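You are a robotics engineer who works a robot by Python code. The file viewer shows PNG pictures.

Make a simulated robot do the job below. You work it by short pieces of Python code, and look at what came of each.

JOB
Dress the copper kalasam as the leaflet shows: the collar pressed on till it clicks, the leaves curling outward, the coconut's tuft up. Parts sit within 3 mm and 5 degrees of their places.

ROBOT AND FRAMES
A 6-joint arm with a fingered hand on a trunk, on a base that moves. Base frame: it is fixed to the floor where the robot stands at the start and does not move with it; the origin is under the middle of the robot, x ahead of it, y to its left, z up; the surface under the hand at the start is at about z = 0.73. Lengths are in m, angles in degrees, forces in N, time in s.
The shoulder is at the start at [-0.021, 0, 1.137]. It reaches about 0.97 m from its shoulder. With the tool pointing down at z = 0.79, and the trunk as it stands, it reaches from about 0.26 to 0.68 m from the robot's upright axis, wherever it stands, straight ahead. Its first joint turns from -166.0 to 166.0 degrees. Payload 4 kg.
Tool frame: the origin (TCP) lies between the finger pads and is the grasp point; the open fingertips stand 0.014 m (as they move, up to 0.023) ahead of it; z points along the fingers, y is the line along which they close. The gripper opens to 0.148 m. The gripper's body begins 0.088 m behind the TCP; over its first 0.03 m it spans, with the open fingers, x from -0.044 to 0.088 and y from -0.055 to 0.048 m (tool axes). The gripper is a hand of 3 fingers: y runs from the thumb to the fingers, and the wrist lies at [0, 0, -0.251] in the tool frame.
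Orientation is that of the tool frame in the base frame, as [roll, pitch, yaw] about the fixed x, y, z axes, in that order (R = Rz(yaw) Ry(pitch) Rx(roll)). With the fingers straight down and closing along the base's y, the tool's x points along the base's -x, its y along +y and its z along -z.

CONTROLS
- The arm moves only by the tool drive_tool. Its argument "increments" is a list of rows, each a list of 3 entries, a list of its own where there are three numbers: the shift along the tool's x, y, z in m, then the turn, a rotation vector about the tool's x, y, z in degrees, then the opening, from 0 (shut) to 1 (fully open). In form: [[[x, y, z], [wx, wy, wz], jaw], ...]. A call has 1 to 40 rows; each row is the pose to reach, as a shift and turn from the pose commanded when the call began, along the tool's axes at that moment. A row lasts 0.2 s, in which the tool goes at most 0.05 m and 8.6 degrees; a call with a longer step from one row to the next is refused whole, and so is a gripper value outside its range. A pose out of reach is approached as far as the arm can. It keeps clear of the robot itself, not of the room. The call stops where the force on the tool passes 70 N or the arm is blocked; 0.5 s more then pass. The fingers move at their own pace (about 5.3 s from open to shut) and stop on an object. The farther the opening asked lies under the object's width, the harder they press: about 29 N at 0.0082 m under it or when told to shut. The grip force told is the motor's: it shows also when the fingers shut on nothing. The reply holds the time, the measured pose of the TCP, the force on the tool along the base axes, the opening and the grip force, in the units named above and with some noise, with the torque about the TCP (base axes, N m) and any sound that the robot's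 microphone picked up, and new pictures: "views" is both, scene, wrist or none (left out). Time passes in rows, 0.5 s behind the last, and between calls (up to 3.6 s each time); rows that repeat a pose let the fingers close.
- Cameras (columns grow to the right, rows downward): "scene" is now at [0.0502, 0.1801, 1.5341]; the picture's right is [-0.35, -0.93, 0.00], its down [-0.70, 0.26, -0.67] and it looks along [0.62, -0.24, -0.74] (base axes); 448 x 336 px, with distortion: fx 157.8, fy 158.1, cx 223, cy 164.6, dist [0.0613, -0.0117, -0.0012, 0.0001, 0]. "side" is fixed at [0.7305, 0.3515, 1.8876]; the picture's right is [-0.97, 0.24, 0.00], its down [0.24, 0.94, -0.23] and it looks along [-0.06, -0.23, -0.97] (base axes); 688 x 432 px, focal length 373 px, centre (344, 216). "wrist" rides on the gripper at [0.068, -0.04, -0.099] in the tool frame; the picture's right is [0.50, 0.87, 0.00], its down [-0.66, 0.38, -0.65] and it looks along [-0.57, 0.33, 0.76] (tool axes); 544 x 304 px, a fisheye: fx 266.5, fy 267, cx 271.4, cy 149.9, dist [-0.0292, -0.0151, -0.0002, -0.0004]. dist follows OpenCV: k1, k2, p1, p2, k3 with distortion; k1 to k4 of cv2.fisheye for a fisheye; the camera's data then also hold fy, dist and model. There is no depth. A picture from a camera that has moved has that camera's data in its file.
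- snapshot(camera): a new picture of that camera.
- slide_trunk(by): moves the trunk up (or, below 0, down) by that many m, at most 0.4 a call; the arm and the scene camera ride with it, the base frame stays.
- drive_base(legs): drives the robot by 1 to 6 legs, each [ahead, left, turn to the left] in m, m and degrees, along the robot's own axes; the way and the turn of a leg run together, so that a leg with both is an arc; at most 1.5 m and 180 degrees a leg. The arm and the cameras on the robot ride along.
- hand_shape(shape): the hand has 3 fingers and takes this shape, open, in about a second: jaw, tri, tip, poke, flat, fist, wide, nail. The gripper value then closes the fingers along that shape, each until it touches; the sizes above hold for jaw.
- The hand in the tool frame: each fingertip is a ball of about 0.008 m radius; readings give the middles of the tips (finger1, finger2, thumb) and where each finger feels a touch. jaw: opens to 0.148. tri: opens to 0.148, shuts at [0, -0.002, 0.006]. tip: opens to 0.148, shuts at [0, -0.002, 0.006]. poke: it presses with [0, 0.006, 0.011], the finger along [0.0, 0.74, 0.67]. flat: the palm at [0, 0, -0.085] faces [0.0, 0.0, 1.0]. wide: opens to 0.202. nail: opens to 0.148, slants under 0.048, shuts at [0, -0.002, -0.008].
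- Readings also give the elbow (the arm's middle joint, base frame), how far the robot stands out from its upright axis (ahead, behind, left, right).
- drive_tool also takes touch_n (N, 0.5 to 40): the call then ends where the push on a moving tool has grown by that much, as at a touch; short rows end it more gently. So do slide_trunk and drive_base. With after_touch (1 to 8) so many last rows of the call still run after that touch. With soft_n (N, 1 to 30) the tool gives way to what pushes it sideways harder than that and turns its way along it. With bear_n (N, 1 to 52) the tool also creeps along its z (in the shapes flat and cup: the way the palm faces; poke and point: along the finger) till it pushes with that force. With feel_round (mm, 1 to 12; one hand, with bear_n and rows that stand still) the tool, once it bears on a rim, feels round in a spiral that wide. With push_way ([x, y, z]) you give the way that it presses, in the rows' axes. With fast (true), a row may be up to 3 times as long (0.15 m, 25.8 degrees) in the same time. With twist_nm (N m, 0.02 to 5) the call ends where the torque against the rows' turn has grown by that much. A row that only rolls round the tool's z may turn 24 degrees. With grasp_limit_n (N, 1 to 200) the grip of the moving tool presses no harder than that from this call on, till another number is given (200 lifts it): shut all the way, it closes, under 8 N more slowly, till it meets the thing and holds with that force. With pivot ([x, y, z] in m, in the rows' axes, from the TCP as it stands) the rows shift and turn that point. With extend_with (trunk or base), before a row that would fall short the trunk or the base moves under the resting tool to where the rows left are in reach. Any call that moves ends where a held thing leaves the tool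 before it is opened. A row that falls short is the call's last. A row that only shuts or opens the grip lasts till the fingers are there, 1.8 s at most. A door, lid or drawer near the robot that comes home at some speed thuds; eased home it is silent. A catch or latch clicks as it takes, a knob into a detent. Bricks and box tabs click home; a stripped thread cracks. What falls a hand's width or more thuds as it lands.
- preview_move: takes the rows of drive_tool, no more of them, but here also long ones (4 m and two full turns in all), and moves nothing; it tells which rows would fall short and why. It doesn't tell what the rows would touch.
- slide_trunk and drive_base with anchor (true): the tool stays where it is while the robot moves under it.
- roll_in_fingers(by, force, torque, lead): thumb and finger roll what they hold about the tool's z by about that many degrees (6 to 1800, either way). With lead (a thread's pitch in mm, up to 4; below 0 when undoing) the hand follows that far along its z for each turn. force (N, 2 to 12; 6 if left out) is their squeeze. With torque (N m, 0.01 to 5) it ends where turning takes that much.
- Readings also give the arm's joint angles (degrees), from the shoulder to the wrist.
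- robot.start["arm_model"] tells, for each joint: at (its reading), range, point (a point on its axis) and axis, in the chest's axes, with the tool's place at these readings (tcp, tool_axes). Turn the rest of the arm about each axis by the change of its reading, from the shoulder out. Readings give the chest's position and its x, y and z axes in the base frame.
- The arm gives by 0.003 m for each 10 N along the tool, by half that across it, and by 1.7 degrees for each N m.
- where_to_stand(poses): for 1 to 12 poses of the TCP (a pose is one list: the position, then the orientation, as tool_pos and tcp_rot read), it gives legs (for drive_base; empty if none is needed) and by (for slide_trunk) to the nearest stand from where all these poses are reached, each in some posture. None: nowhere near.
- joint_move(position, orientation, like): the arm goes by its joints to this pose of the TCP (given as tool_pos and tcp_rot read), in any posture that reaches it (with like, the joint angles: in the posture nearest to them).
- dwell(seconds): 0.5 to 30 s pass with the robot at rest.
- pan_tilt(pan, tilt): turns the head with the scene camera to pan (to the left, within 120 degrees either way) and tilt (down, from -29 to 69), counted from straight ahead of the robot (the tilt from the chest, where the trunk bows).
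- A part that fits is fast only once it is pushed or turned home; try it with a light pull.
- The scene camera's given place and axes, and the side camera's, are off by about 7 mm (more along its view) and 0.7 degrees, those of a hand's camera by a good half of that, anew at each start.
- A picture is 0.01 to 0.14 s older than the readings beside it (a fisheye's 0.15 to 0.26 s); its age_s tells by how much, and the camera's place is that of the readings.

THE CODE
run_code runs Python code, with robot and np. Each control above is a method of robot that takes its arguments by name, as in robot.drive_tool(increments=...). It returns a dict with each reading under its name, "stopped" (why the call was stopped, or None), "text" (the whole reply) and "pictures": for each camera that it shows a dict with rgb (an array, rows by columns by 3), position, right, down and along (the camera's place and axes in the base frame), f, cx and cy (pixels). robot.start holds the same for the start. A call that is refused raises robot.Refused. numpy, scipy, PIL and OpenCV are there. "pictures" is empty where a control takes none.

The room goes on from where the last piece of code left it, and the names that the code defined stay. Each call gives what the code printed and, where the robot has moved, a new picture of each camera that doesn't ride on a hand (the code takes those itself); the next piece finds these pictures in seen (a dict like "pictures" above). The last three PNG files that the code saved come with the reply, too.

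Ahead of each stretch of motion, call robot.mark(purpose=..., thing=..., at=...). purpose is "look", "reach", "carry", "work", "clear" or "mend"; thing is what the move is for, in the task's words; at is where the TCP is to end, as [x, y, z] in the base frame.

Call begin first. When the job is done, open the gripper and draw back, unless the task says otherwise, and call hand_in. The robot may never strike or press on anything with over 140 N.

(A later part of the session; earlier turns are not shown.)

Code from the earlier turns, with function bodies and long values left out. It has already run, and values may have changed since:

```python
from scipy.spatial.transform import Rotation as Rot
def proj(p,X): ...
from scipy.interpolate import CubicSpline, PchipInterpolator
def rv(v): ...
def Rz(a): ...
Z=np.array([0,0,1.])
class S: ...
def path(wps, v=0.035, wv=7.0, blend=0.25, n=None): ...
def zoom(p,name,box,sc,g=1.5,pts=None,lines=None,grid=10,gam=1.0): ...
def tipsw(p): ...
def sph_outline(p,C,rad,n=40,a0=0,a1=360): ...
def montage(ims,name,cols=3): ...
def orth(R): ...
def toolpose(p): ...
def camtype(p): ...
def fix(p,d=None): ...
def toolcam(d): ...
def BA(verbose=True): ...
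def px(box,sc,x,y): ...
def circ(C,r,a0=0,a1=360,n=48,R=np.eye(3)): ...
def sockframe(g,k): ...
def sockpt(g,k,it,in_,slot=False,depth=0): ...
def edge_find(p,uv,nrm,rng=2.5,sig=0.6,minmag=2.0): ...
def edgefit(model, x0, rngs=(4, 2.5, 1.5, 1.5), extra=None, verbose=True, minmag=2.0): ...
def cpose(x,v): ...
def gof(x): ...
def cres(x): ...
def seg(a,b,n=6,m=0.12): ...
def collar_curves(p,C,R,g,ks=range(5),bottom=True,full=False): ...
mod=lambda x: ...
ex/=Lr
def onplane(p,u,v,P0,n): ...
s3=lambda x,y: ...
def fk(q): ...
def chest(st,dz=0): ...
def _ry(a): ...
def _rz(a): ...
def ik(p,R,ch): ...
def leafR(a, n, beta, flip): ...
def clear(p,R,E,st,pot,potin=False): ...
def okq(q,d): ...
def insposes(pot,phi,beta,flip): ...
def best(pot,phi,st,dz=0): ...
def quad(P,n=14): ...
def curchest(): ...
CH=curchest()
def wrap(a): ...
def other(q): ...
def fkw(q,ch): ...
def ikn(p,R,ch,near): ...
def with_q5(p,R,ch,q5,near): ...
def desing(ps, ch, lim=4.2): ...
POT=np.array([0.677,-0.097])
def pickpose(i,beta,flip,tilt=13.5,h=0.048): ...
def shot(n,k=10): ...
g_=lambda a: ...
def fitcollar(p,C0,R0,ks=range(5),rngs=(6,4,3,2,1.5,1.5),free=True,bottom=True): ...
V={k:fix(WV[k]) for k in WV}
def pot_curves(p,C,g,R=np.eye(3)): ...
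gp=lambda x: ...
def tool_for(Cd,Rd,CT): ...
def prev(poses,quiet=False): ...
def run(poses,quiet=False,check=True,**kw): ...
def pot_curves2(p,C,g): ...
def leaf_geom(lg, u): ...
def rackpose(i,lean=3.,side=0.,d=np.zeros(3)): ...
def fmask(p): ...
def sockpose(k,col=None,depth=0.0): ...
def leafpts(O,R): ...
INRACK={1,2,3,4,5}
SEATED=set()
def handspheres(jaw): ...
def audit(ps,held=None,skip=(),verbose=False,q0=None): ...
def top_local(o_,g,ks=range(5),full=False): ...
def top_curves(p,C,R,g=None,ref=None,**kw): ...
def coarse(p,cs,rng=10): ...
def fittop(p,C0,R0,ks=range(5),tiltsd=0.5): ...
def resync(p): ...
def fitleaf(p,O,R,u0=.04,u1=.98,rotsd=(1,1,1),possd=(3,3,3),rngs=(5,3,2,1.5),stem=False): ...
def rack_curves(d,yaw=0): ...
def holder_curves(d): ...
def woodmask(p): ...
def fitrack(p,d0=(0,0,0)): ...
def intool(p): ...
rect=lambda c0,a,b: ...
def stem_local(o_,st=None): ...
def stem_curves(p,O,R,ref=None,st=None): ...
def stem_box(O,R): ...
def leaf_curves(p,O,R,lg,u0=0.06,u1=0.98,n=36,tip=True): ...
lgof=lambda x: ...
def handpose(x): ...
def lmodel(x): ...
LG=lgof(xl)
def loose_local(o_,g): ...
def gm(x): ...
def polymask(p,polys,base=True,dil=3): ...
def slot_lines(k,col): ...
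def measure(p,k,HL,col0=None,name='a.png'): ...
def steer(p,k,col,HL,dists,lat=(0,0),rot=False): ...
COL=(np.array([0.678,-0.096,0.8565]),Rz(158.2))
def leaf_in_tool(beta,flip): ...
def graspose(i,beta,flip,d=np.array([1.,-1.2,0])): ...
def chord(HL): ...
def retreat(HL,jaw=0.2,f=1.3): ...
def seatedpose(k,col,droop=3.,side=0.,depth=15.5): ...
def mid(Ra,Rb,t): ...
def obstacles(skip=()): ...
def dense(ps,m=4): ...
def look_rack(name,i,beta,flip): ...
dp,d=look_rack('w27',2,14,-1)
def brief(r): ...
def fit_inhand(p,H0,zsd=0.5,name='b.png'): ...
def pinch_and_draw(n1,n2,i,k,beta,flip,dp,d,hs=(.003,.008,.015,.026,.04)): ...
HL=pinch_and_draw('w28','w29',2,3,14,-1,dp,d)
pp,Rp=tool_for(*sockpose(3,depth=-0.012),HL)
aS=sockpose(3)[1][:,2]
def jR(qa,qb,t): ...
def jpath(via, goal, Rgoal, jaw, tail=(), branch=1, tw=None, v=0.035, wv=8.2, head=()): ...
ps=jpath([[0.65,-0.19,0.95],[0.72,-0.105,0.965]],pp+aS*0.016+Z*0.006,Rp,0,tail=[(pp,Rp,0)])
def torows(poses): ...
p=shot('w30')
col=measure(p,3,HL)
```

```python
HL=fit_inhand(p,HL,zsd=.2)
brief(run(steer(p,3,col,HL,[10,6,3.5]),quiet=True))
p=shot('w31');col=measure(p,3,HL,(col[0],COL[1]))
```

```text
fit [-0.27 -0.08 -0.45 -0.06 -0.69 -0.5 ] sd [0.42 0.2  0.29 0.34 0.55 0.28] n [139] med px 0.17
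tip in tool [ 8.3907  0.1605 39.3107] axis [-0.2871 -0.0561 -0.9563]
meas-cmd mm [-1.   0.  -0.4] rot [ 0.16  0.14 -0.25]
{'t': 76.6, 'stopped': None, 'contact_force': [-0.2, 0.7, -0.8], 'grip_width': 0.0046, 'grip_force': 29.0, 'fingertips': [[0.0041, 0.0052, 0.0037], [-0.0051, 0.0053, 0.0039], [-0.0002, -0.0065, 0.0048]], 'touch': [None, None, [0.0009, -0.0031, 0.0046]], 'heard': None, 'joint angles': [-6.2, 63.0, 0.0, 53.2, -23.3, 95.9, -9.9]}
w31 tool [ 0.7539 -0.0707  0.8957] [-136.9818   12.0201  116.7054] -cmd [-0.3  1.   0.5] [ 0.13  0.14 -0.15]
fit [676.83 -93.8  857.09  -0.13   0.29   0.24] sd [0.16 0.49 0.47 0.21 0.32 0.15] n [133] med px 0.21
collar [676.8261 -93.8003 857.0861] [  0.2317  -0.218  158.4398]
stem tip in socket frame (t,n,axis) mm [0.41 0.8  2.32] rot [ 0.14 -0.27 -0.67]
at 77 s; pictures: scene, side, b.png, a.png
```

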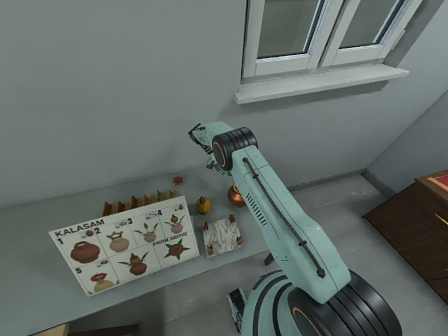

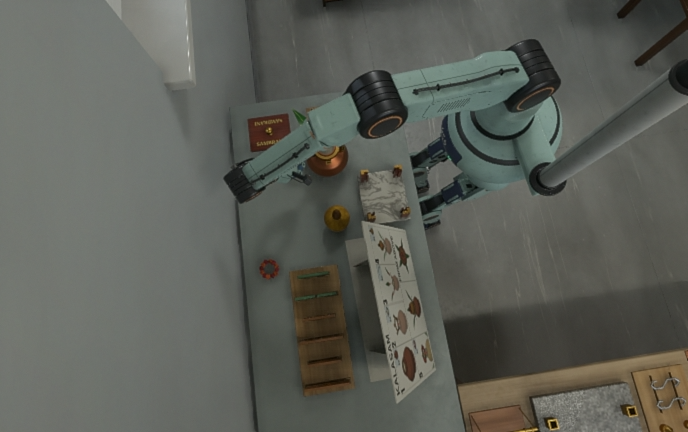

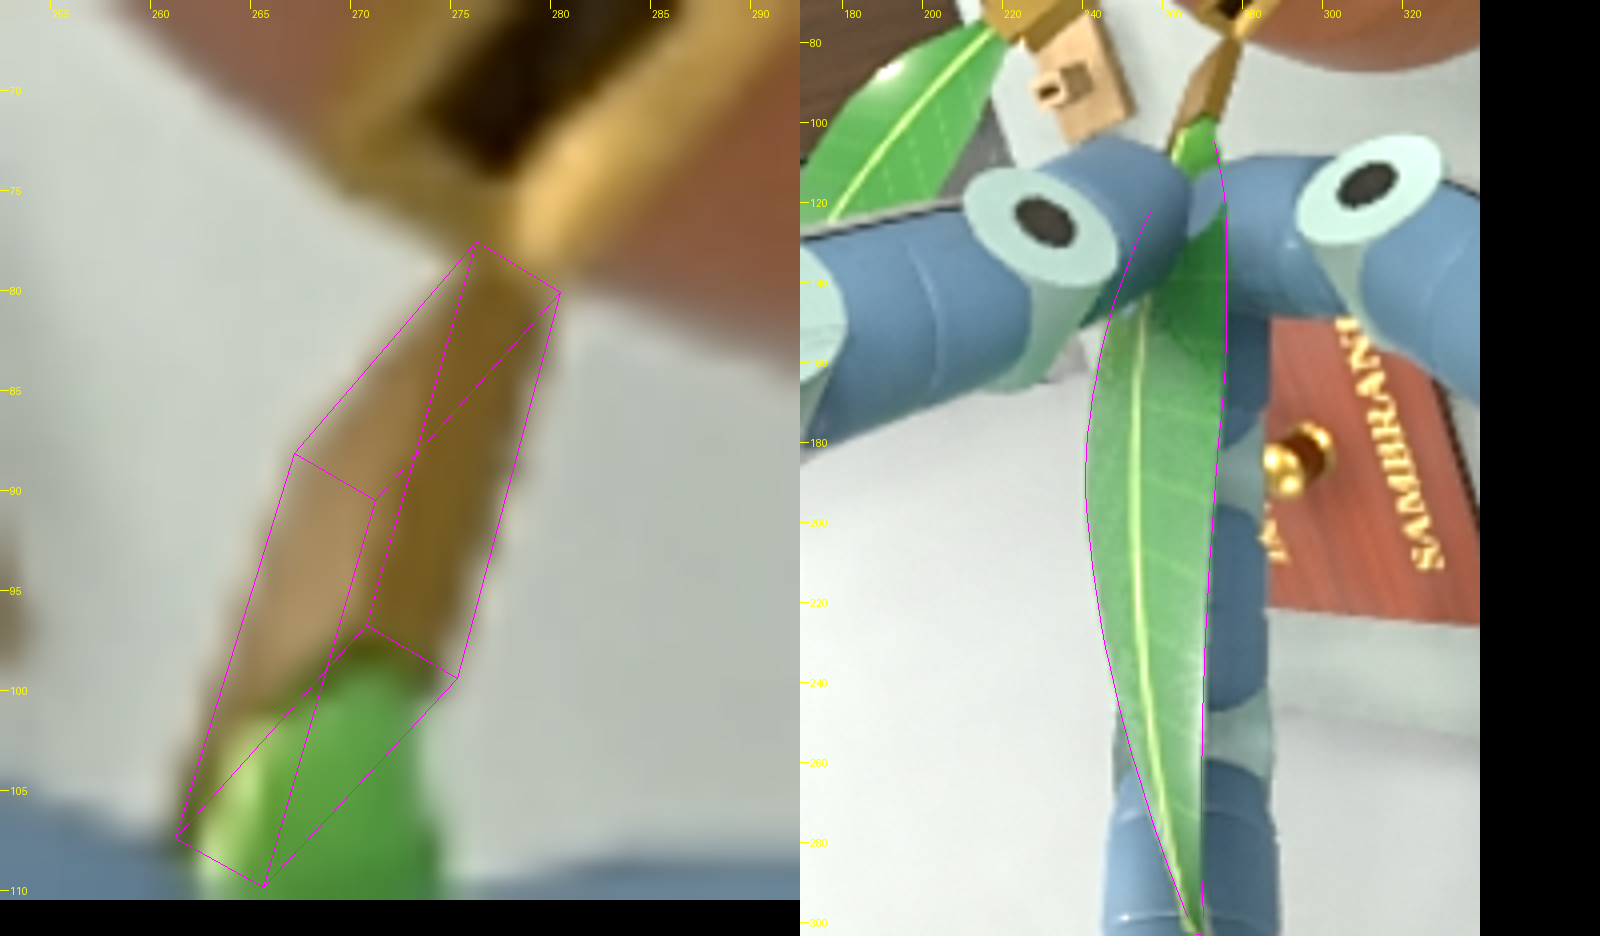

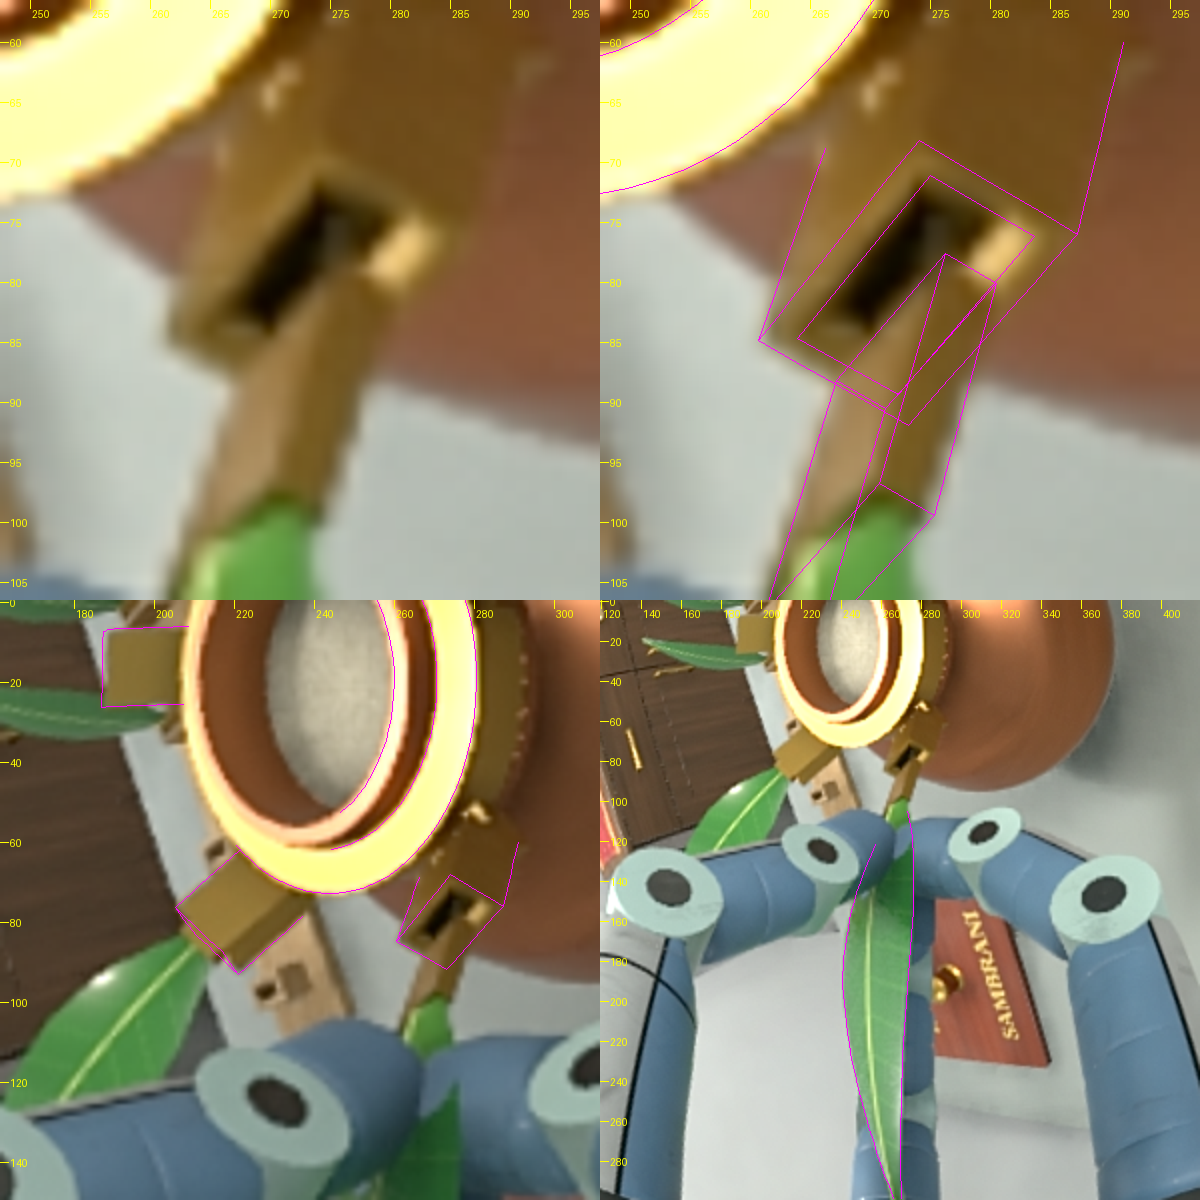

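```python
def insert(p,k,col,HL,start,name,lat=(0,0)):
    ps=steer(p,k,col,HL,[start,start-1.5,start-3]+list(np.arange(start-5,-14,-2.5))+[-15,-16.3,-17.6,-19,-20],lat=lat);Rk=S.R.copy()
    r=run(ps,touch_n=5,quiet=True);S.R=Rk;brief(r)
    p=shot(name);return p,measure(p,k,HL,(col[0],COL[1]))
p,col=insert(p,3,col,HL,1.0,'w32')
```

```text
meas-cmd mm [4.1 0.3 5.3] rot [ 0.07  0.09 -0.25]
synced; stopped: stopped in row 10: the force on the tool changed by as much as was asked; the commanded pose now lies on the row's line, as far along as the tool got
{'t': 79.2, 'stopped': "stopped in row 10: the force on the tool changed by as much as was asked; the commanded pose now lies on the row's line, as far along as the tool got", 'contact_force': [1.5, -0.7, 1.5], 'grip_width': 0.0046, 'grip_force': 28.8, 'fingertips': [[0.0041, 0.0052, 0.0037], [-0.0051, 0.0053, 0.0039], [-0.0002, -0.0065, 0.0048]], 'touch': [None, None, [-0.0003, -0.0031, 0.0049]], 'heard': None, 'joint angles': [-6.0, 62.1, 0.0, 57.3, -23.3, 92.8, -8.7]}
w32 tool [ 0.7437 -0.0754  0.884 ] [-136.9557   11.9792  116.7781] -cmd [-0.4 -0.7  0.4] [ 0.16  0.18 -0.08]
fit [678.04 -96.07 858.35  -0.26   0.15   0.28] sd [0.11 0.33 0.29 0.17 0.18 0.14] n [158] med px 0.21
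collar [678.043  -96.0723 858.3543] [  0.2999  -0.0406 158.4801]
stem tip in socket frame (t,n,axis) mm [ -0.12  -0.21 -15.13] rot [ 0.01 -0.14 -0.52]
at 79 s; pictures: scene, side, a.png
```

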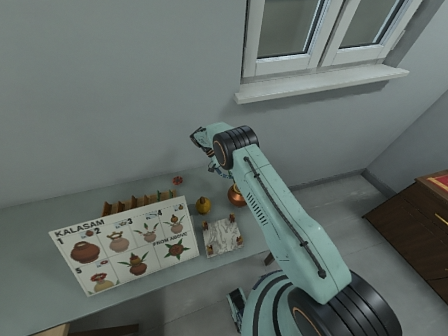

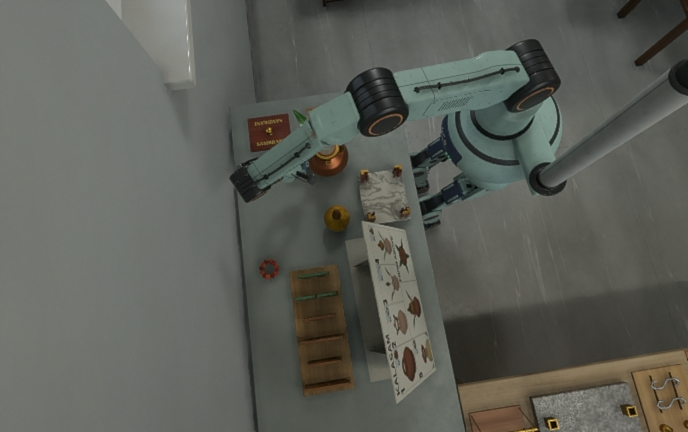

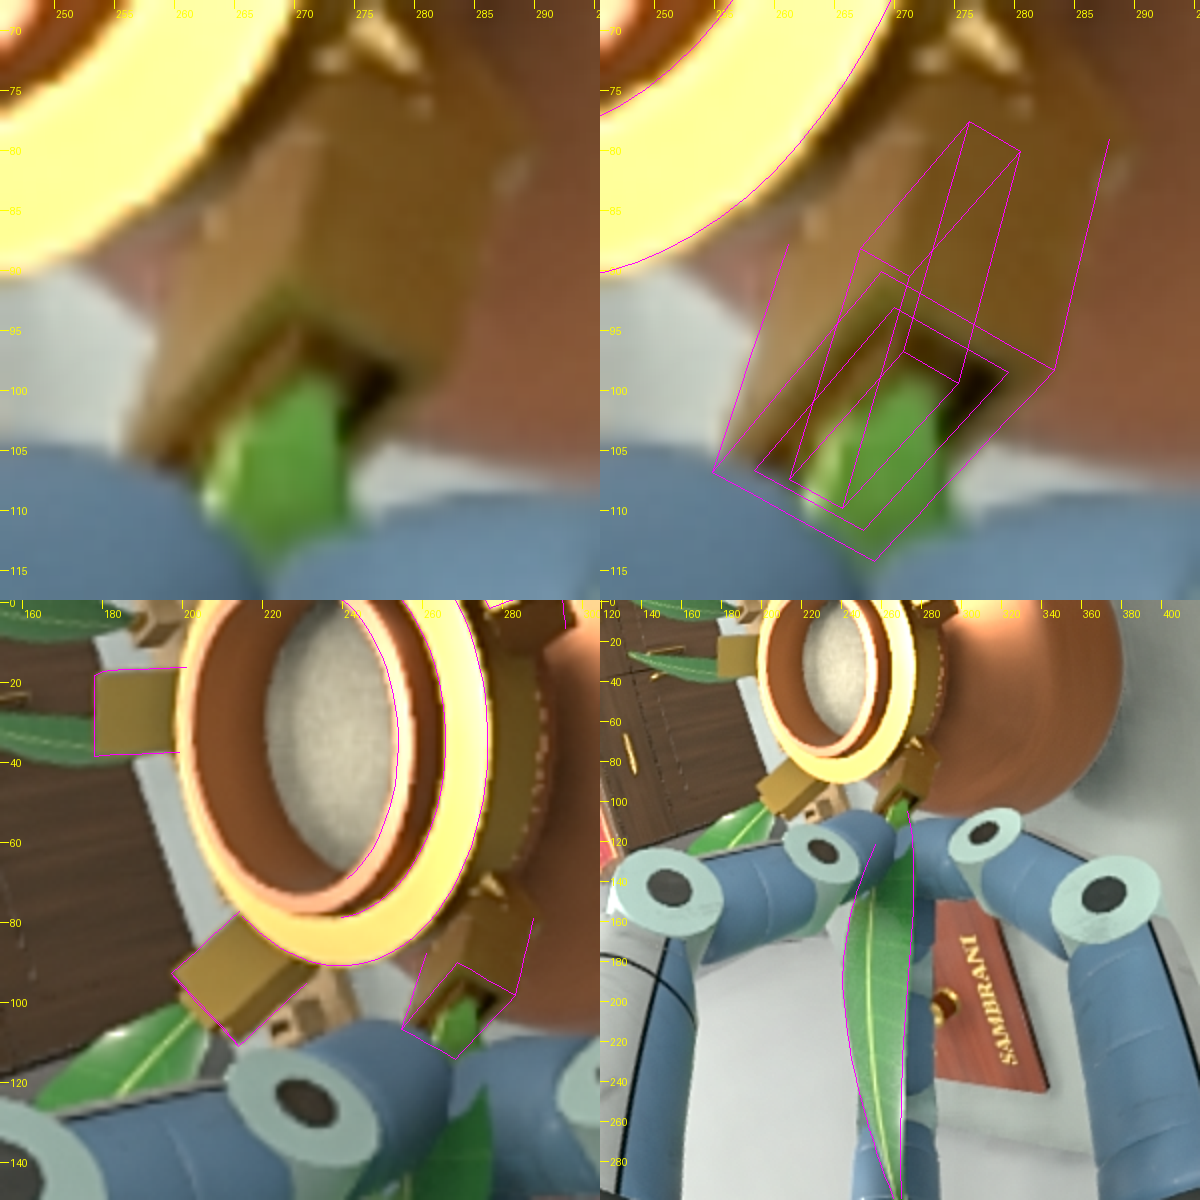

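```python
COL=(np.array([0.678,-0.0958,0.8568]),Rz(158.3));SEATED.add(3);resync(p)
def liftoff(jaw=0.38,vec=(-0.004,-.05,-.012)):
    j0=S.jaw;S.jaw=jaw;ps=[(S.p.copy(),S.R,jaw-.06),(S.p.copy(),S.R,jaw)]+path([(S.p+S.R@np.array(vec),None,jaw)],v=.022);S.jaw=j0;return ps
ps=liftoff();audit(dense(ps))
robot.mark(purpose='clear',thing='leaf',at=list(map(float,ps[-1][0])));brief(run(ps,quiet=True))
def check_seated(name,ks,fn='a.png'):
    p=shot(name);resync(p)
    zoom(p,fn,(0,0,544,304),3,grid=20,g=2,gam=.8,lines=sum([leaf_curves(p,*seatedpose(k,COL,4.2),LG) for k in ks],[])+top_curves(p,*COL));return p
p=check_seated('w33',[2,3])
def reach_leaf(i,beta,flip,via,branch=1,tw=None):
    pg,Rg=graspose(i,beta,flip);ch_=Rg@chord(leaf_in_tool(beta,flip))
    return pg,jpath(via,pg+ch_*1.3,Rg,0.22,tail=[(pg+ch_*.5+ex*.003,Rg,0.2),(pg,Rg,0.17)],branch=branch,tw=tw,v=0.03)
pg,ps=reach_leaf(3,5,-1,[[0.66,-0.12,0.955],[0.59,-0.20,0.925]]);audit(ps,verbose=True);audit(dense(ps));prev(ps)
```

```text
rows 24 max step [0. 1. 0. 1. 0. 0. 0.] min [ -6.  53.   0.  57. -24.  91.  -9.] max [ -6.  62.   0.  69. -23.  93.  -8.] end [ -6.  53.   0.  69. -24.  91.  -8.]
close: [('hand', 'S3', 3, 12), ('hand', 'pot', 20, 0)]
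meas-cmd mm [-1.6  1.2 -1.7] rot [-0.04 -0.18 -0.05]
{'t': 81.8, 'stopped': None, 'contact_force': [0.6, 0.3, 0.1], 'grip_width': 0.0571, 'grip_force': 0.0, 'fingertips': [[0.0313, 0.0186, 0.0061], [-0.031, 0.0183, 0.0058], [0.0001, -0.0356, 0.0051]], 'touch': None, 'heard': None, 'joint angles': [-5.6, 52.8, 0.0, 69.5, -23.5, 89.9, -7.9]}
w33 tool [ 0.7151 -0.0841  0.9258] [-137.2025   12.1407  116.6104] -cmd [-1.  -0.4 -1. ] [-0.04 -0.29 -0.12]
0 [ 0.711 -0.086  0.929] [ -4.  52.   0.  70. -22.  89.  -6.] 0.634
1 [ 0.704 -0.089  0.936] [ -2.  49.   0.  72. -18.  88.  -1.] 0.627
2 [ 0.697 -0.093  0.942] [ -0.  47.   0.  75. -14.  86.   4.] 0.618
3 [ 0.69  -0.098  0.947] [  2.  45.   0.  77. -11.  84.   8.] 0.61
4 [ 0.682 -0.103  0.95 ] [ 4. 43.  0. 80. -8. 82. 13.] 0.6
5 [ 0.675 -0.109  0.953] [ 6. 40.  0. 83. -5. 80. 18.] 0.59
6 [ 0.667 -0.115  0.954] [ 9. 39.  0. 86. -2. 77. 22.] 0.579
7 [ 0.66  -0.121  0.954] [11. 37.  0. 89.  1. 75. 26.] 0.567
8 [ 0.652 -0.128  0.954] [13. 35.  0. 92.  3. 72. 31.] 0.555
9 [ 0.644 -0.136  0.951] [16. 34.  0. 95.  6. 69. 35.] 0.543
10 [ 0.635 -0.146  0.948] [19. 32.  0. 98.  8. 66. 38.] 0.53
11 [ 0.627 -0.155  0.945] [ 21.  31.   0. 101.  11.  63.  42.] 0.517
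12 [ 0.619 -0.165  0.941] [ 24.  30.   0. 104.  13.  60.  46.] 0.505
13 [ 0.611 -0.175  0.937] [ 26.  29.   0. 106.  15.  57.  50.] 0.493
14 [ 0.603 -0.185  0.932] [ 29.  29.   0. 109.  18.  54.  53.] 0.481
15 [ 0.595 -0.194  0.928] [ 31.  28.   0. 111.  20.  51.  57.] 0.469
16 [ 0.588 -0.202  0.923] [ 33.  27.   0. 114.  22.  48.  61.] 0.458
17 [ 0.582 -0.21   0.919] [ 35.  27.   0. 116.  25.  45.  64.] 0.447
18 [ 0.575 -0.218  0.914] [ 36.  26.   0. 118.  27.  42.  68.] 0.436
19 [ 0.569 -0.225  0.909] [ 38.  26.   0. 120.  30.  39.  72.] 0.425
20 [ 0.563 -0.232  0.903] [ 39.  26.   0. 122.  33.  36.  76.] 0.415
21 [ 0.557 -0.239  0.897] [ 40.  26.   0. 124.  36.  33.  80.] 0.406
22 [ 0.552 -0.246  0.891] [ 41.  26.   0. 126.  39.  29.  83.] 0.397
23 [ 0.546 -0.253  0.885] [ 42.  26.   0. 127.  42.  26.  87.] 0.388
24 [ 0.541 -0.259  0.878] [ 42.  27.   0. 129.  45.  23.  91.] 0.381
25 [ 0.538 -0.265  0.869] [ 42.  28.   0. 129.  49.  20.  94.] 0.377
26 [ 0.546 -0.268  0.848] [ 41.  31.   0. 128.  55.  18.  91.] 0.384
27 [ 0.558 -0.269  0.821] [ 40.  36.   0. 125.  61.  16.  86.] 0.398
28 [ 0.568 -0.27   0.793] [ 39.  41.   0. 123.  68.  15.  80.] 0.412
29 [ 0.572 -0.271  0.782] [ 38.  43.   0. 122.  71.  15.  77.] 0.418
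rows 30 max step [3. 5. 0. 3. 7. 3. 6.] min [ -6.  26.   0.  70. -24.  15.  -8.] max [ 42.  53.   0. 129.  71.  90.  94.] end [ 38.  43.   0. 122.  71.  15.  77.]
close: [('hand', 'L3', 3, 29), ('hand', 'L4', 25, 29), ('hand', 'S3', 32, 0), ('hand', 'table', 33, 29), ('hand', 'pot', 39, 0)]
rows 120 max step [1. 1. 0. 1. 2. 1. 2.] min [ -6.  26.   0.  69. -24.  15.  -8.] max [ 42.  53.   0. 129.  71.  90.  94.] end [ 38.  43.   0. 122.  71.  15.  77.]
close: [('hand', 'L3', 3, 119), ('hand', 'L4', 25, 119), ('hand', 'S3', 30, 0), ('hand', 'table', 33, 119), ('hand', 'pot', 37, 0)]
every row is in reach
at 82 s; pictures: scene, side, a.png
```

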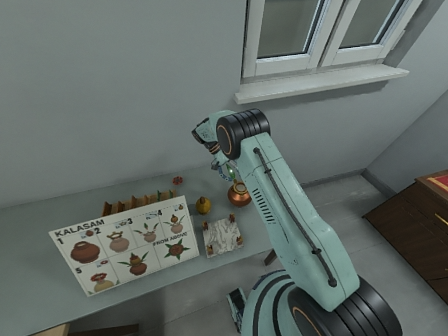

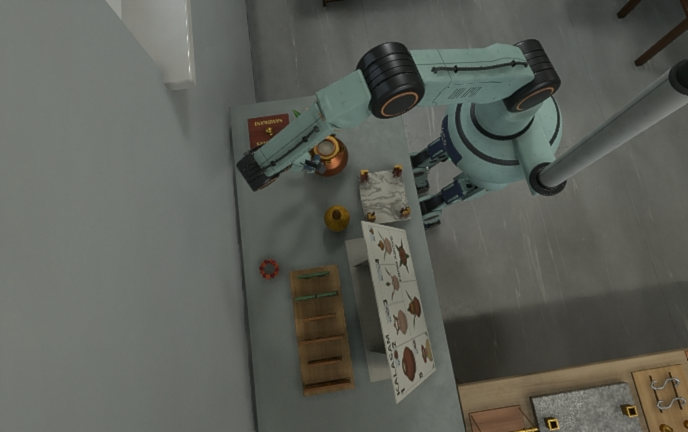

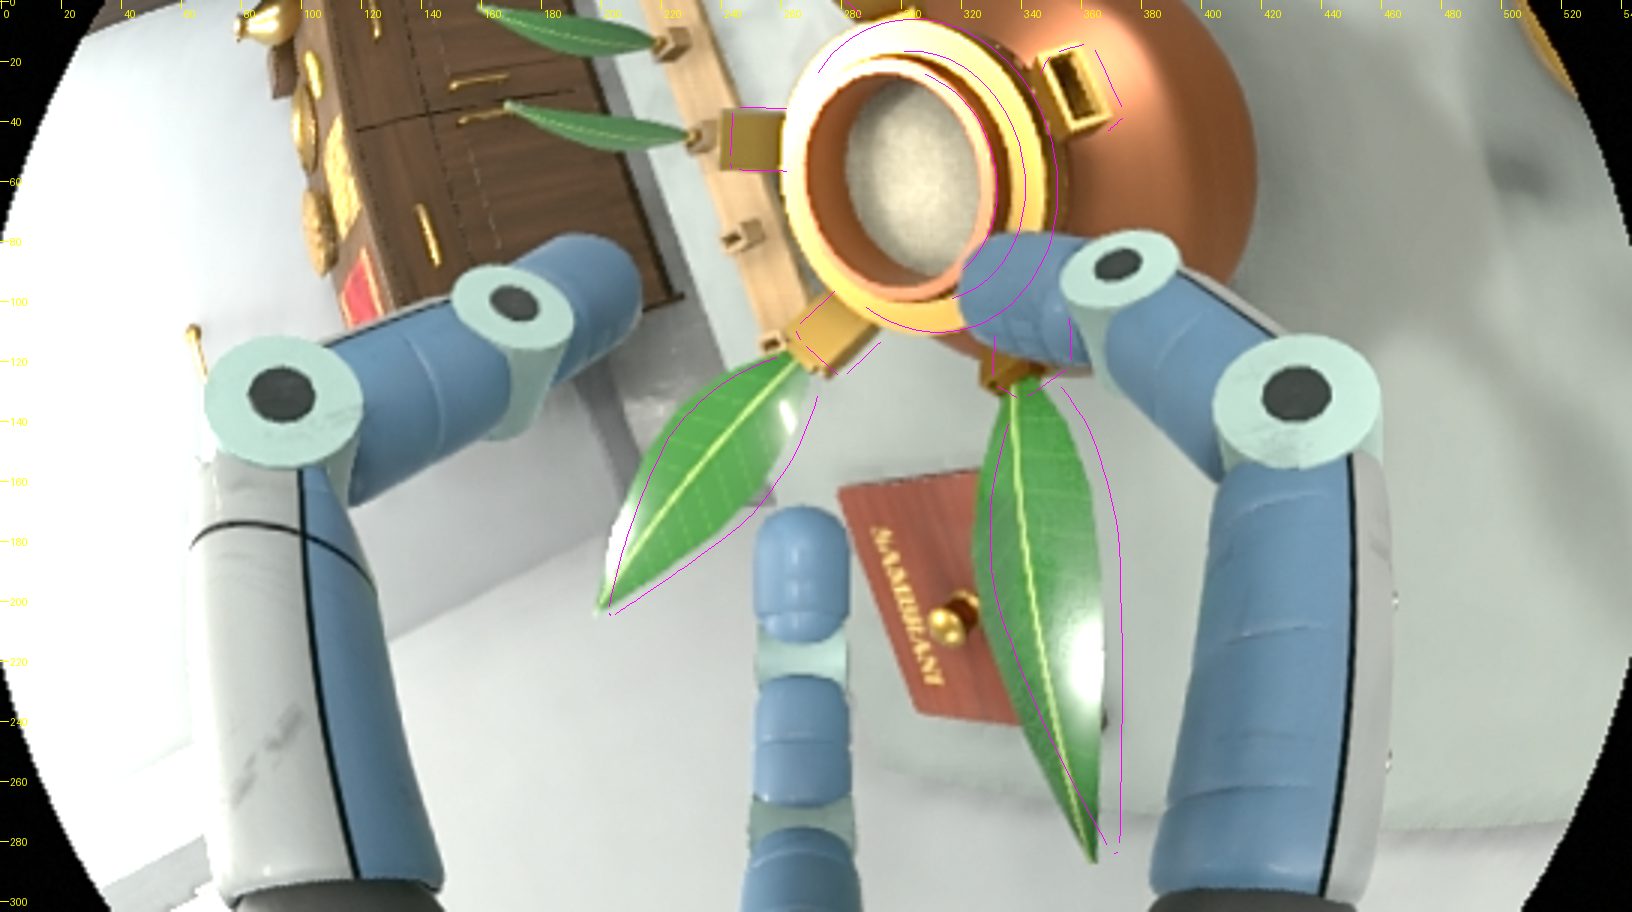

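```python
robot.mark(purpose='reach',thing='leaf',at=list(map(float,pg)))
brief(run(ps,quiet=True))
dp,d=look_rack('w34',3,5,-1)
```

```text
meas-cmd mm [-1.1  2.   1.2] rot [-0.21  0.25  0.29]
{'t': 88.4, 'stopped': None, 'contact_force': [-0.3, -0.4, 0.0], 'grip_width': 0.0244, 'grip_force': 0.2, 'fingertips': [[0.0177, 0.0101, 0.0063], [-0.0186, 0.0096, 0.0063], [-0.0001, -0.0207, 0.0058]], 'touch': None, 'heard': None, 'joint angles': [38.2, 42.2, 0.0, 121.9, 69.8, 14.4, 78.3]}
w34 tool [ 0.5739 -0.2687  0.783 ] [-170.4603    4.9032  -94.4464] -cmd [1.6 1.9 1.1] [-0.    0.3   0.24]
fit [ 0.83 -2.29 -1.15  0.1 ] sd [0.33 0.13 0.33 0.06] n [82] med px 0.14
fit [ 2.07 -2.72 -0.1   5.48 -0.48] sd [0.15 0.3  0.13 0.3  0.41] n [90] med px 0.21
correction [-0.5848 -3.7643 -1.1892] in tool [3.886  0.4298 0.8   ]
at 88 s; pictures: scene, side, a.png
```

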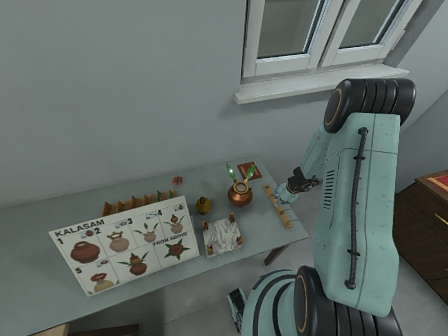

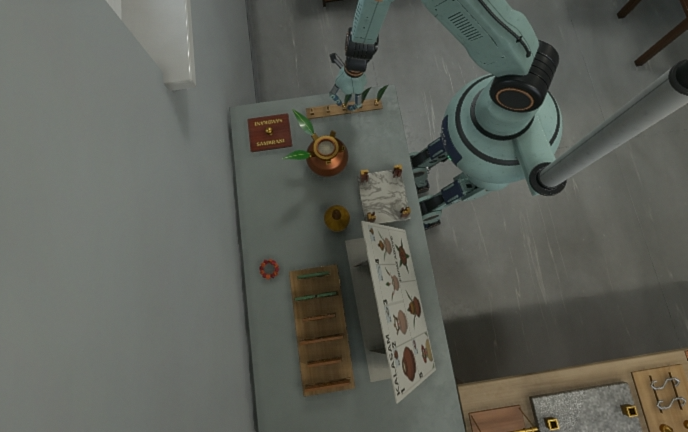

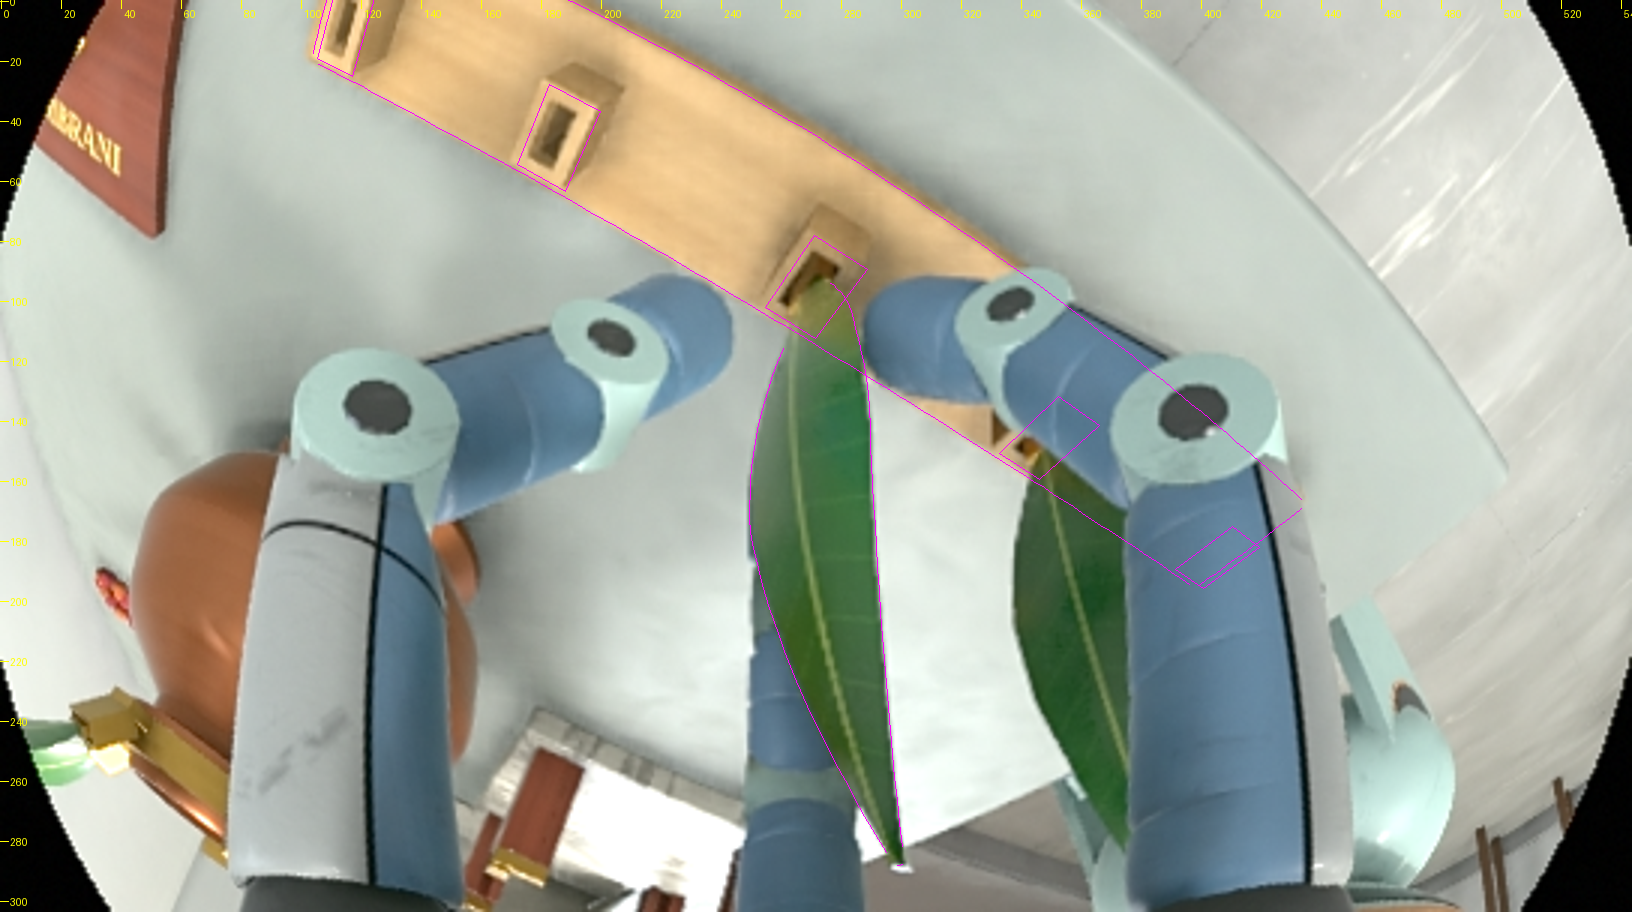

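```python
HL=pinch_and_draw('w35','w36',3,4,5,-1,dp/.7*1.1,d)
pp,Rp=tool_for(*sockpose(4,depth=-0.012),HL);aS=sockpose(4)[1][:,2]
ps=jpath([[0.61,-0.19,0.93],[0.66,-0.085,0.955]],pp+aS*0.012+Z*0.01,Rp,0,tail=[(pp,Rp,0)])
audit(ps,held=HL,verbose=True);audit(dense(ps),held=HL);prev(ps)
```

```text
meas-cmd mm [-1.3  1.6  0.8] rot [-0.2   0.35  0.29]
{'t': 90.4, 'stopped': None, 'contact_force': [-1.8, -0.7, 0.7], 'grip_width': 0.0025, 'grip_force': 28.5, 'fingertips': [[0.0049, 0.003, 0.0049], [-0.005, 0.0034, 0.0044], [0.0008, -0.0096, 0.0053]], 'touch': [None, None, [0.0, -0.0041, 0.0046]], 'heard': None, 'joint angles': [38.7, 42.5, 0.0, 121.4, 68.7, 14.6, 78.8]}
w35 tool [ 0.5724 -0.2728  0.7817] [-170.5418    4.9135  -94.3888] -cmd [0.7 2.  1.1] [0.02 0.38 0.31]
fit [ 0.13 -1.79 -1.48  0.08] sd [0.12 0.07 0.12 0.03] n [114] med px 0.13
expected [ 1.9845  1.1227 44.0942] [ 3.3119  0.1    42.8554]
meas-cmd mm [-0.3  2.6  0. ] rot [-0.21  0.25  0.29]
{'t': 91.9, 'stopped': None, 'contact_force': [0.2, -0.1, -0.1], 'grip_width': 0.0025, 'grip_force': 28.3, 'fingertips': [[0.0049, 0.003, 0.0049], [-0.005, 0.0034, 0.0044], [0.0008, -0.0096, 0.0053]], 'touch': [None, None, [-0.0006, -0.0032, 0.005]], 'heard': None, 'joint angles': [39.3, 36.4, 0.0, 123.5, 55.8, 16.7, 91.7]}
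w36 tool [ 0.569  -0.2719  0.8209] [-170.4715    4.8342  -94.4236] -cmd [-0.5  2.8  0.4] [-0.07  0.31  0.27]
fit [ 3.97  0.21  0.14 -3.38  3.08 -4.48] sd [0.45 0.27 0.17 0.44 0.52 0.37] n [116] med px 0.23
tip in tool [ 0.1625 -1.0243 44.236 ] axis [-0.1433  0.0004 -0.9897]
0 [ 0.571 -0.269  0.827] [ 39.  36.   0. 123.  52.  18.  92.] 0.41
1 [ 0.574 -0.262  0.839] [ 38.  34.   0. 123.  46.  20.  91.] 0.413
2 [ 0.577 -0.256  0.85 ] [ 38.  33.   0. 122.  41.  23.  89.] 0.416
3 [ 0.58  -0.25   0.862] [ 37.  31.   0. 121.  36.  26.  86.] 0.42
4 [ 0.583 -0.244  0.874] [ 36.  30.   0. 120.  32.  29.  83.] 0.425
5 [ 0.587 -0.237  0.883] [ 35.  29.   0. 119.  29.  31.  80.] 0.43
6 [ 0.59  -0.23   0.892] [ 34.  28.   0. 118.  26.  34.  76.] 0.436
7 [ 0.594 -0.223  0.901] [ 33.  28.   0. 117.  23.  37.  72.] 0.441
8 [ 0.597 -0.216  0.91 ] [ 31.  27.   0. 116.  20.  39.  67.] 0.447
9 [ 0.601 -0.208  0.917] [ 30.  27.   0. 115.  18.  41.  63.] 0.453
10 [ 0.605 -0.2    0.922] [ 28.  26.   0. 114.  16.  43.  59.] 0.459
11 [ 0.609 -0.193  0.926] [ 26.  26.   0. 112.  14.  45.  54.] 0.464
12 [ 0.613 -0.185  0.931] [ 25.  26.   0. 111.  12.  47.  49.] 0.47
13 [ 0.617 -0.177  0.935] [ 23.  26.   0. 110.   9.  49.  45.] 0.475
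14 [ 0.622 -0.168  0.938] [ 21.  26.   0. 109.   7.  50.  41.] 0.481
15 [ 0.626 -0.158  0.941] [ 19.  27.   0. 108.   5.  52.  36.] 0.486
16 [ 0.631 -0.149  0.944] [ 16.  27.   0. 107.   3.  53.  32.] 0.492
17 [ 0.636 -0.14   0.947] [ 14.  27.   0. 106.   1.  55.  28.] 0.496
18 [ 0.641 -0.131  0.949] [ 12.  27.   0. 105.  -1.  56.  23.] 0.501
19 [ 0.645 -0.121  0.95 ] [  9.  28.   0. 104.  -4.  57.  19.] 0.505
20 [ 0.649 -0.112  0.952] [  7.  28.   0. 103.  -6.  58.  15.] 0.509
21 [ 0.654 -0.102  0.954] [  5.  28.   0. 102.  -8.  59.  10.] 0.512
22 [ 0.657 -0.093  0.954] [  3.  29.   0. 102. -11.  59.   6.] 0.514
23 [ 0.66  -0.085  0.954] [  0.  29.   0. 102. -13.  60.   2.] 0.515
24 [ 0.662 -0.077  0.954] [ -2.  29.   0. 102. -16.  60.  -2.] 0.515
25 [ 0.665 -0.068  0.953] [ -4.  30.   0. 102. -19.  60.  -6.] 0.514
26 [ 0.667 -0.06   0.953] [ -6.  30.   0. 102. -22.  59. -10.] 0.513
27 [ 0.669 -0.052  0.95 ] [ -9.  30.   0. 102. -25.  59. -13.] 0.511
28 [ 0.671 -0.045  0.948] [-11.  31.   0. 103. -28.  59. -17.] 0.508
29 [ 0.673 -0.037  0.946] [-13.  31.   0. 104. -32.  58. -20.] 0.504
30 [ 0.674 -0.029  0.943] [-15.  31.   0. 105. -35.  57. -23.] 0.499
31 [ 0.675 -0.022  0.939] [-18.  32.   0. 106. -39.  57. -25.] 0.493
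32 [ 0.676 -0.014  0.935] [-20.  32.   0. 108. -44.  56. -27.] 0.486
33 [ 0.677 -0.007  0.931] [-22.  33.   0. 109. -48.  55. -29.] 0.479
34 [ 0.678 -0.004  0.92 ] [-23.  34.   0. 111. -53.  54. -29.] 0.472
35 [ 0.677 -0.009  0.908] [-22.  35.   0. 111. -54.  53. -28.] 0.47
rows 36 max step [2. 2. 0. 2. 6. 3. 5.] min [-23.  26.   0. 102. -54.  17. -29.] max [ 39.  36.   0. 124.  56.  60.  92.] end [-22.  35.   0. 111. -54.  53. -28.]
close: [('held', 'pot', 7, 35), ('hand', 'pot', 39, 35)]
rows 144 max step [1. 0. 0. 0. 2. 1. 1.] min [-23.  26.   0. 101. -54.  17. -29.] max [ 39.  36.   0. 124.  56.  60.  92.] end [-22.  35.   0. 111. -54.  53. -28.]
close: [('held', 'pot', 7, 143), ('hand', 'L4', 38, 0), ('hand', 'pot', 39, 143)]
would fall short: row 35, 36 (row 35: joint 6 at its end (1 is at the shoulder); short by 0.003 m and 88.0 degrees; another posture of the arm reaches the last pose; with extend_with the robot looks for a place from which the rows are in reach)
at 92 s; pictures: scene, side, b.png
```

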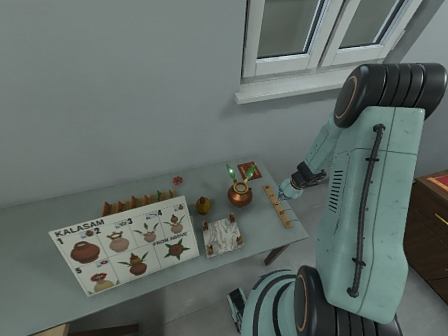

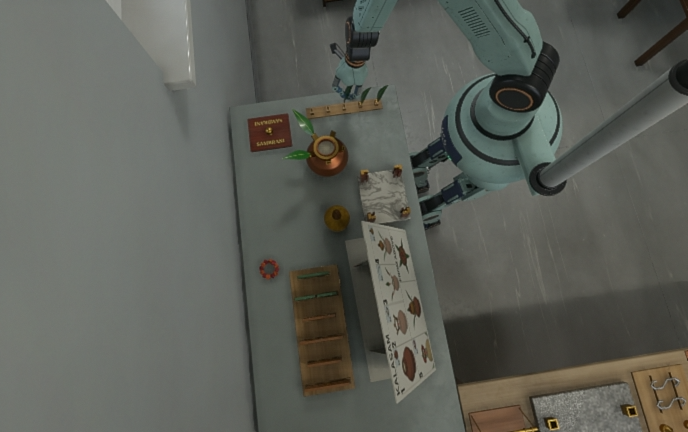

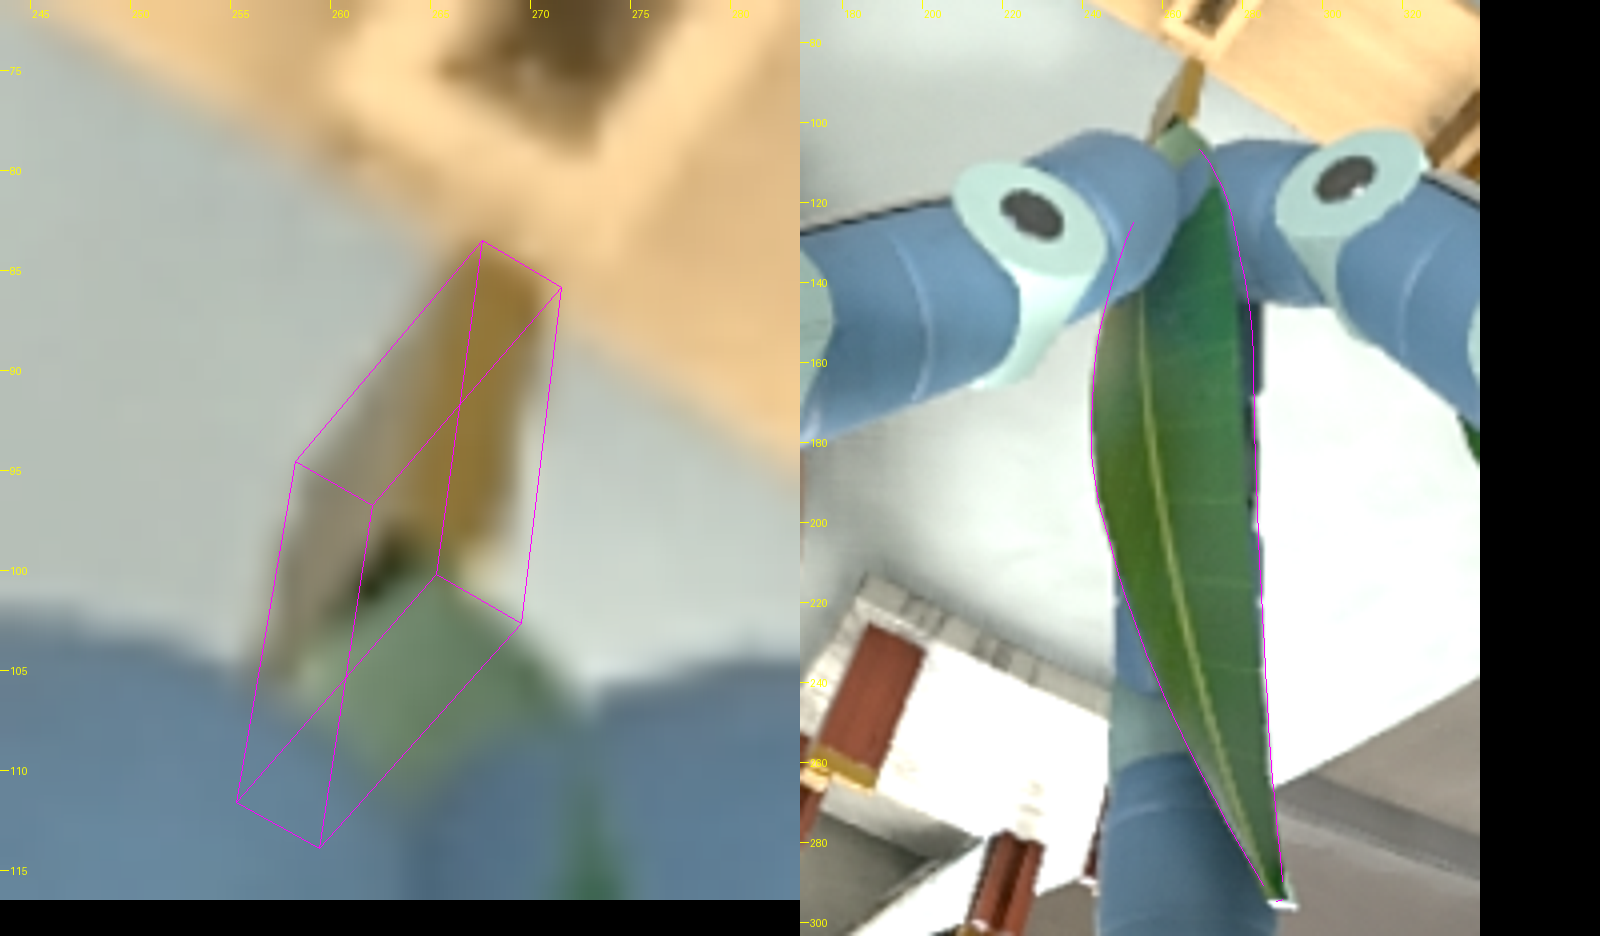

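```python
def greenpic(p):
    a=p['rgb'];fing=np.array([62,92,122.]);tab=np.array([140,148,141.]);nv_=np.cross(fing,tab);nv_/=np.linalg.norm(nv_);nv_*=np.sign(nv_[1])
    g_=np.clip(a@nv_*8,0,255);q=dict(p);q['raw']={'rgb':np.repeat(g_[...,None],3,2)};q['rgb']=q['raw']['rgb'];return q
print(V['w36']['rgb'][150,195],V['w36']['rgb'][200,320],V['w36']['rgb'][200,270])
def fit_inhand(p,H0,zsd=0.6,name='b.png',x0=np.zeros(6),rngs=(8,5,3)):
    p['raw'].pop('mask',None);pT=intool(p);pG=greenpic(pT);c0=np.array([0,-.002,.005])
    def f(x): Rn=H0[1]@rv(x[3:6]);return c0+H0[1]@x[:3]*1e-3+Rn@H0[1].T@(H0[0]-c0),Rn
    ex_=lambda x:np.r_[x[0]/1,x[1]/.8,x[2]/zsd,x[3]/1.5,x[4]/1.,x[5]/.6]
    x=edgefit(lambda x:[(pG,leaf_curves(pG,*f(x),LG,.36,.98,50))],x0,rngs=rngs,extra=ex_,verbose=False)
    x=edgefit(lambda x:[(pG,leaf_curves(pG,*f(x),LG,.36,.98,30)),(pT,stem_curves(pT,*f(x),ref=H0))],x,rngs=(2.5,1.5,1.5),extra=ex_)
    H=f(x);print('tip in tool',H[0]*1e3,'axis',H[1][:,2]);u,v=proj(pT,H[0])[0].astype(int)
    montage([zoom(pT,None,(u-16,v-18,u+16,v+27),16,grid=5,g=2,gam=.8,lines=stem_box(*H)),zoom(pT,None,(200,70,328,304),4,grid=20,g=2.3,gam=.8,lines=leaf_curves(pT,*H,LG)),zoom(pG,None,(200,70,328,304),4,grid=20,g=1,lines=leaf_curves(pT,*H,LG))],name,3)
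    return H
tp,tR=toolpose(V['w35']);O,R=rackpose(3,6.2,0,np.array([1.2,-1.8,-0.8]));H0=(tR.T@(O-tp),tR.T@R);print(H0[0]*1e3)
HL=fit_inhand(V['w36'],H0)
def torows(poses):
    rows=[];last=np.zeros(3)
    for p,R,j in poses:
        v=np.degrees(Rot.from_matrix(S.R.T@R).as_rotvec());n=np.linalg.norm(v)
        if n>1 and np.linalg.norm(v*(1-360/n)-last)<np.linalg.norm(v-last): v=v*(1-360/n)
        last=v;rows.append([list(map(float,S.R.T@(p-S.p))),list(map(float,v)),float(np.clip(j,0,1))])
    return rows
pp,Rp=tool_for(*sockpose(4,depth=-0.012),HL);aS=sockpose(4)[1][:,2]
ps=jpath([[0.61,-0.19,0.93],[0.66,-0.085,0.955]],pp+aS*0.012+Z*0.01,Rp,0,tail=[(pp,Rp,0)])
audit(dense(ps),held=HL);prev(ps);print(len(ps),clear(pp,Rp,ik(pp,Rp,CH)[2],(0.239,-0.029),POT))
```

```text
[32.3 48.4 59.4] [111.5 117.2 112.2] [23.6 39.  20.8]
[ 1.8527 -0.039  43.6027]
fit [ 1.67 -0.62  0.48 -0.83  0.27  0.13] sd [0.41 0.24 0.2  0.31 0.43 0.25] n [61, 39] med px 0.17
tip in tool [ 0.3445 -1.253  43.3212] axis [-0.0921 -0.0417 -0.9949]
rows 144 max step [1. 0. 0. 0. 2. 1. 1.] min [-23.  27.   0.  99. -51.  17. -27.] max [ 39.  38.   0. 124.  56.  63.  92.] end [-23.  38.   0. 107. -51.  58. -26.]
close: [('held', 'pot', 7, 143), ('hand', 'leaflet', 37, 143), ('hand', 'L4', 38, 0), ('hand', 'pot', 39, 143)]
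every row is in reach
36 {'wall': np.float64(0.2908033541459823), 'leaflet': np.float64(0.040908732960640515), 'obj': np.float64(0.08057648732655254)}
at 92 s; pictures: scene, side, b.png
```

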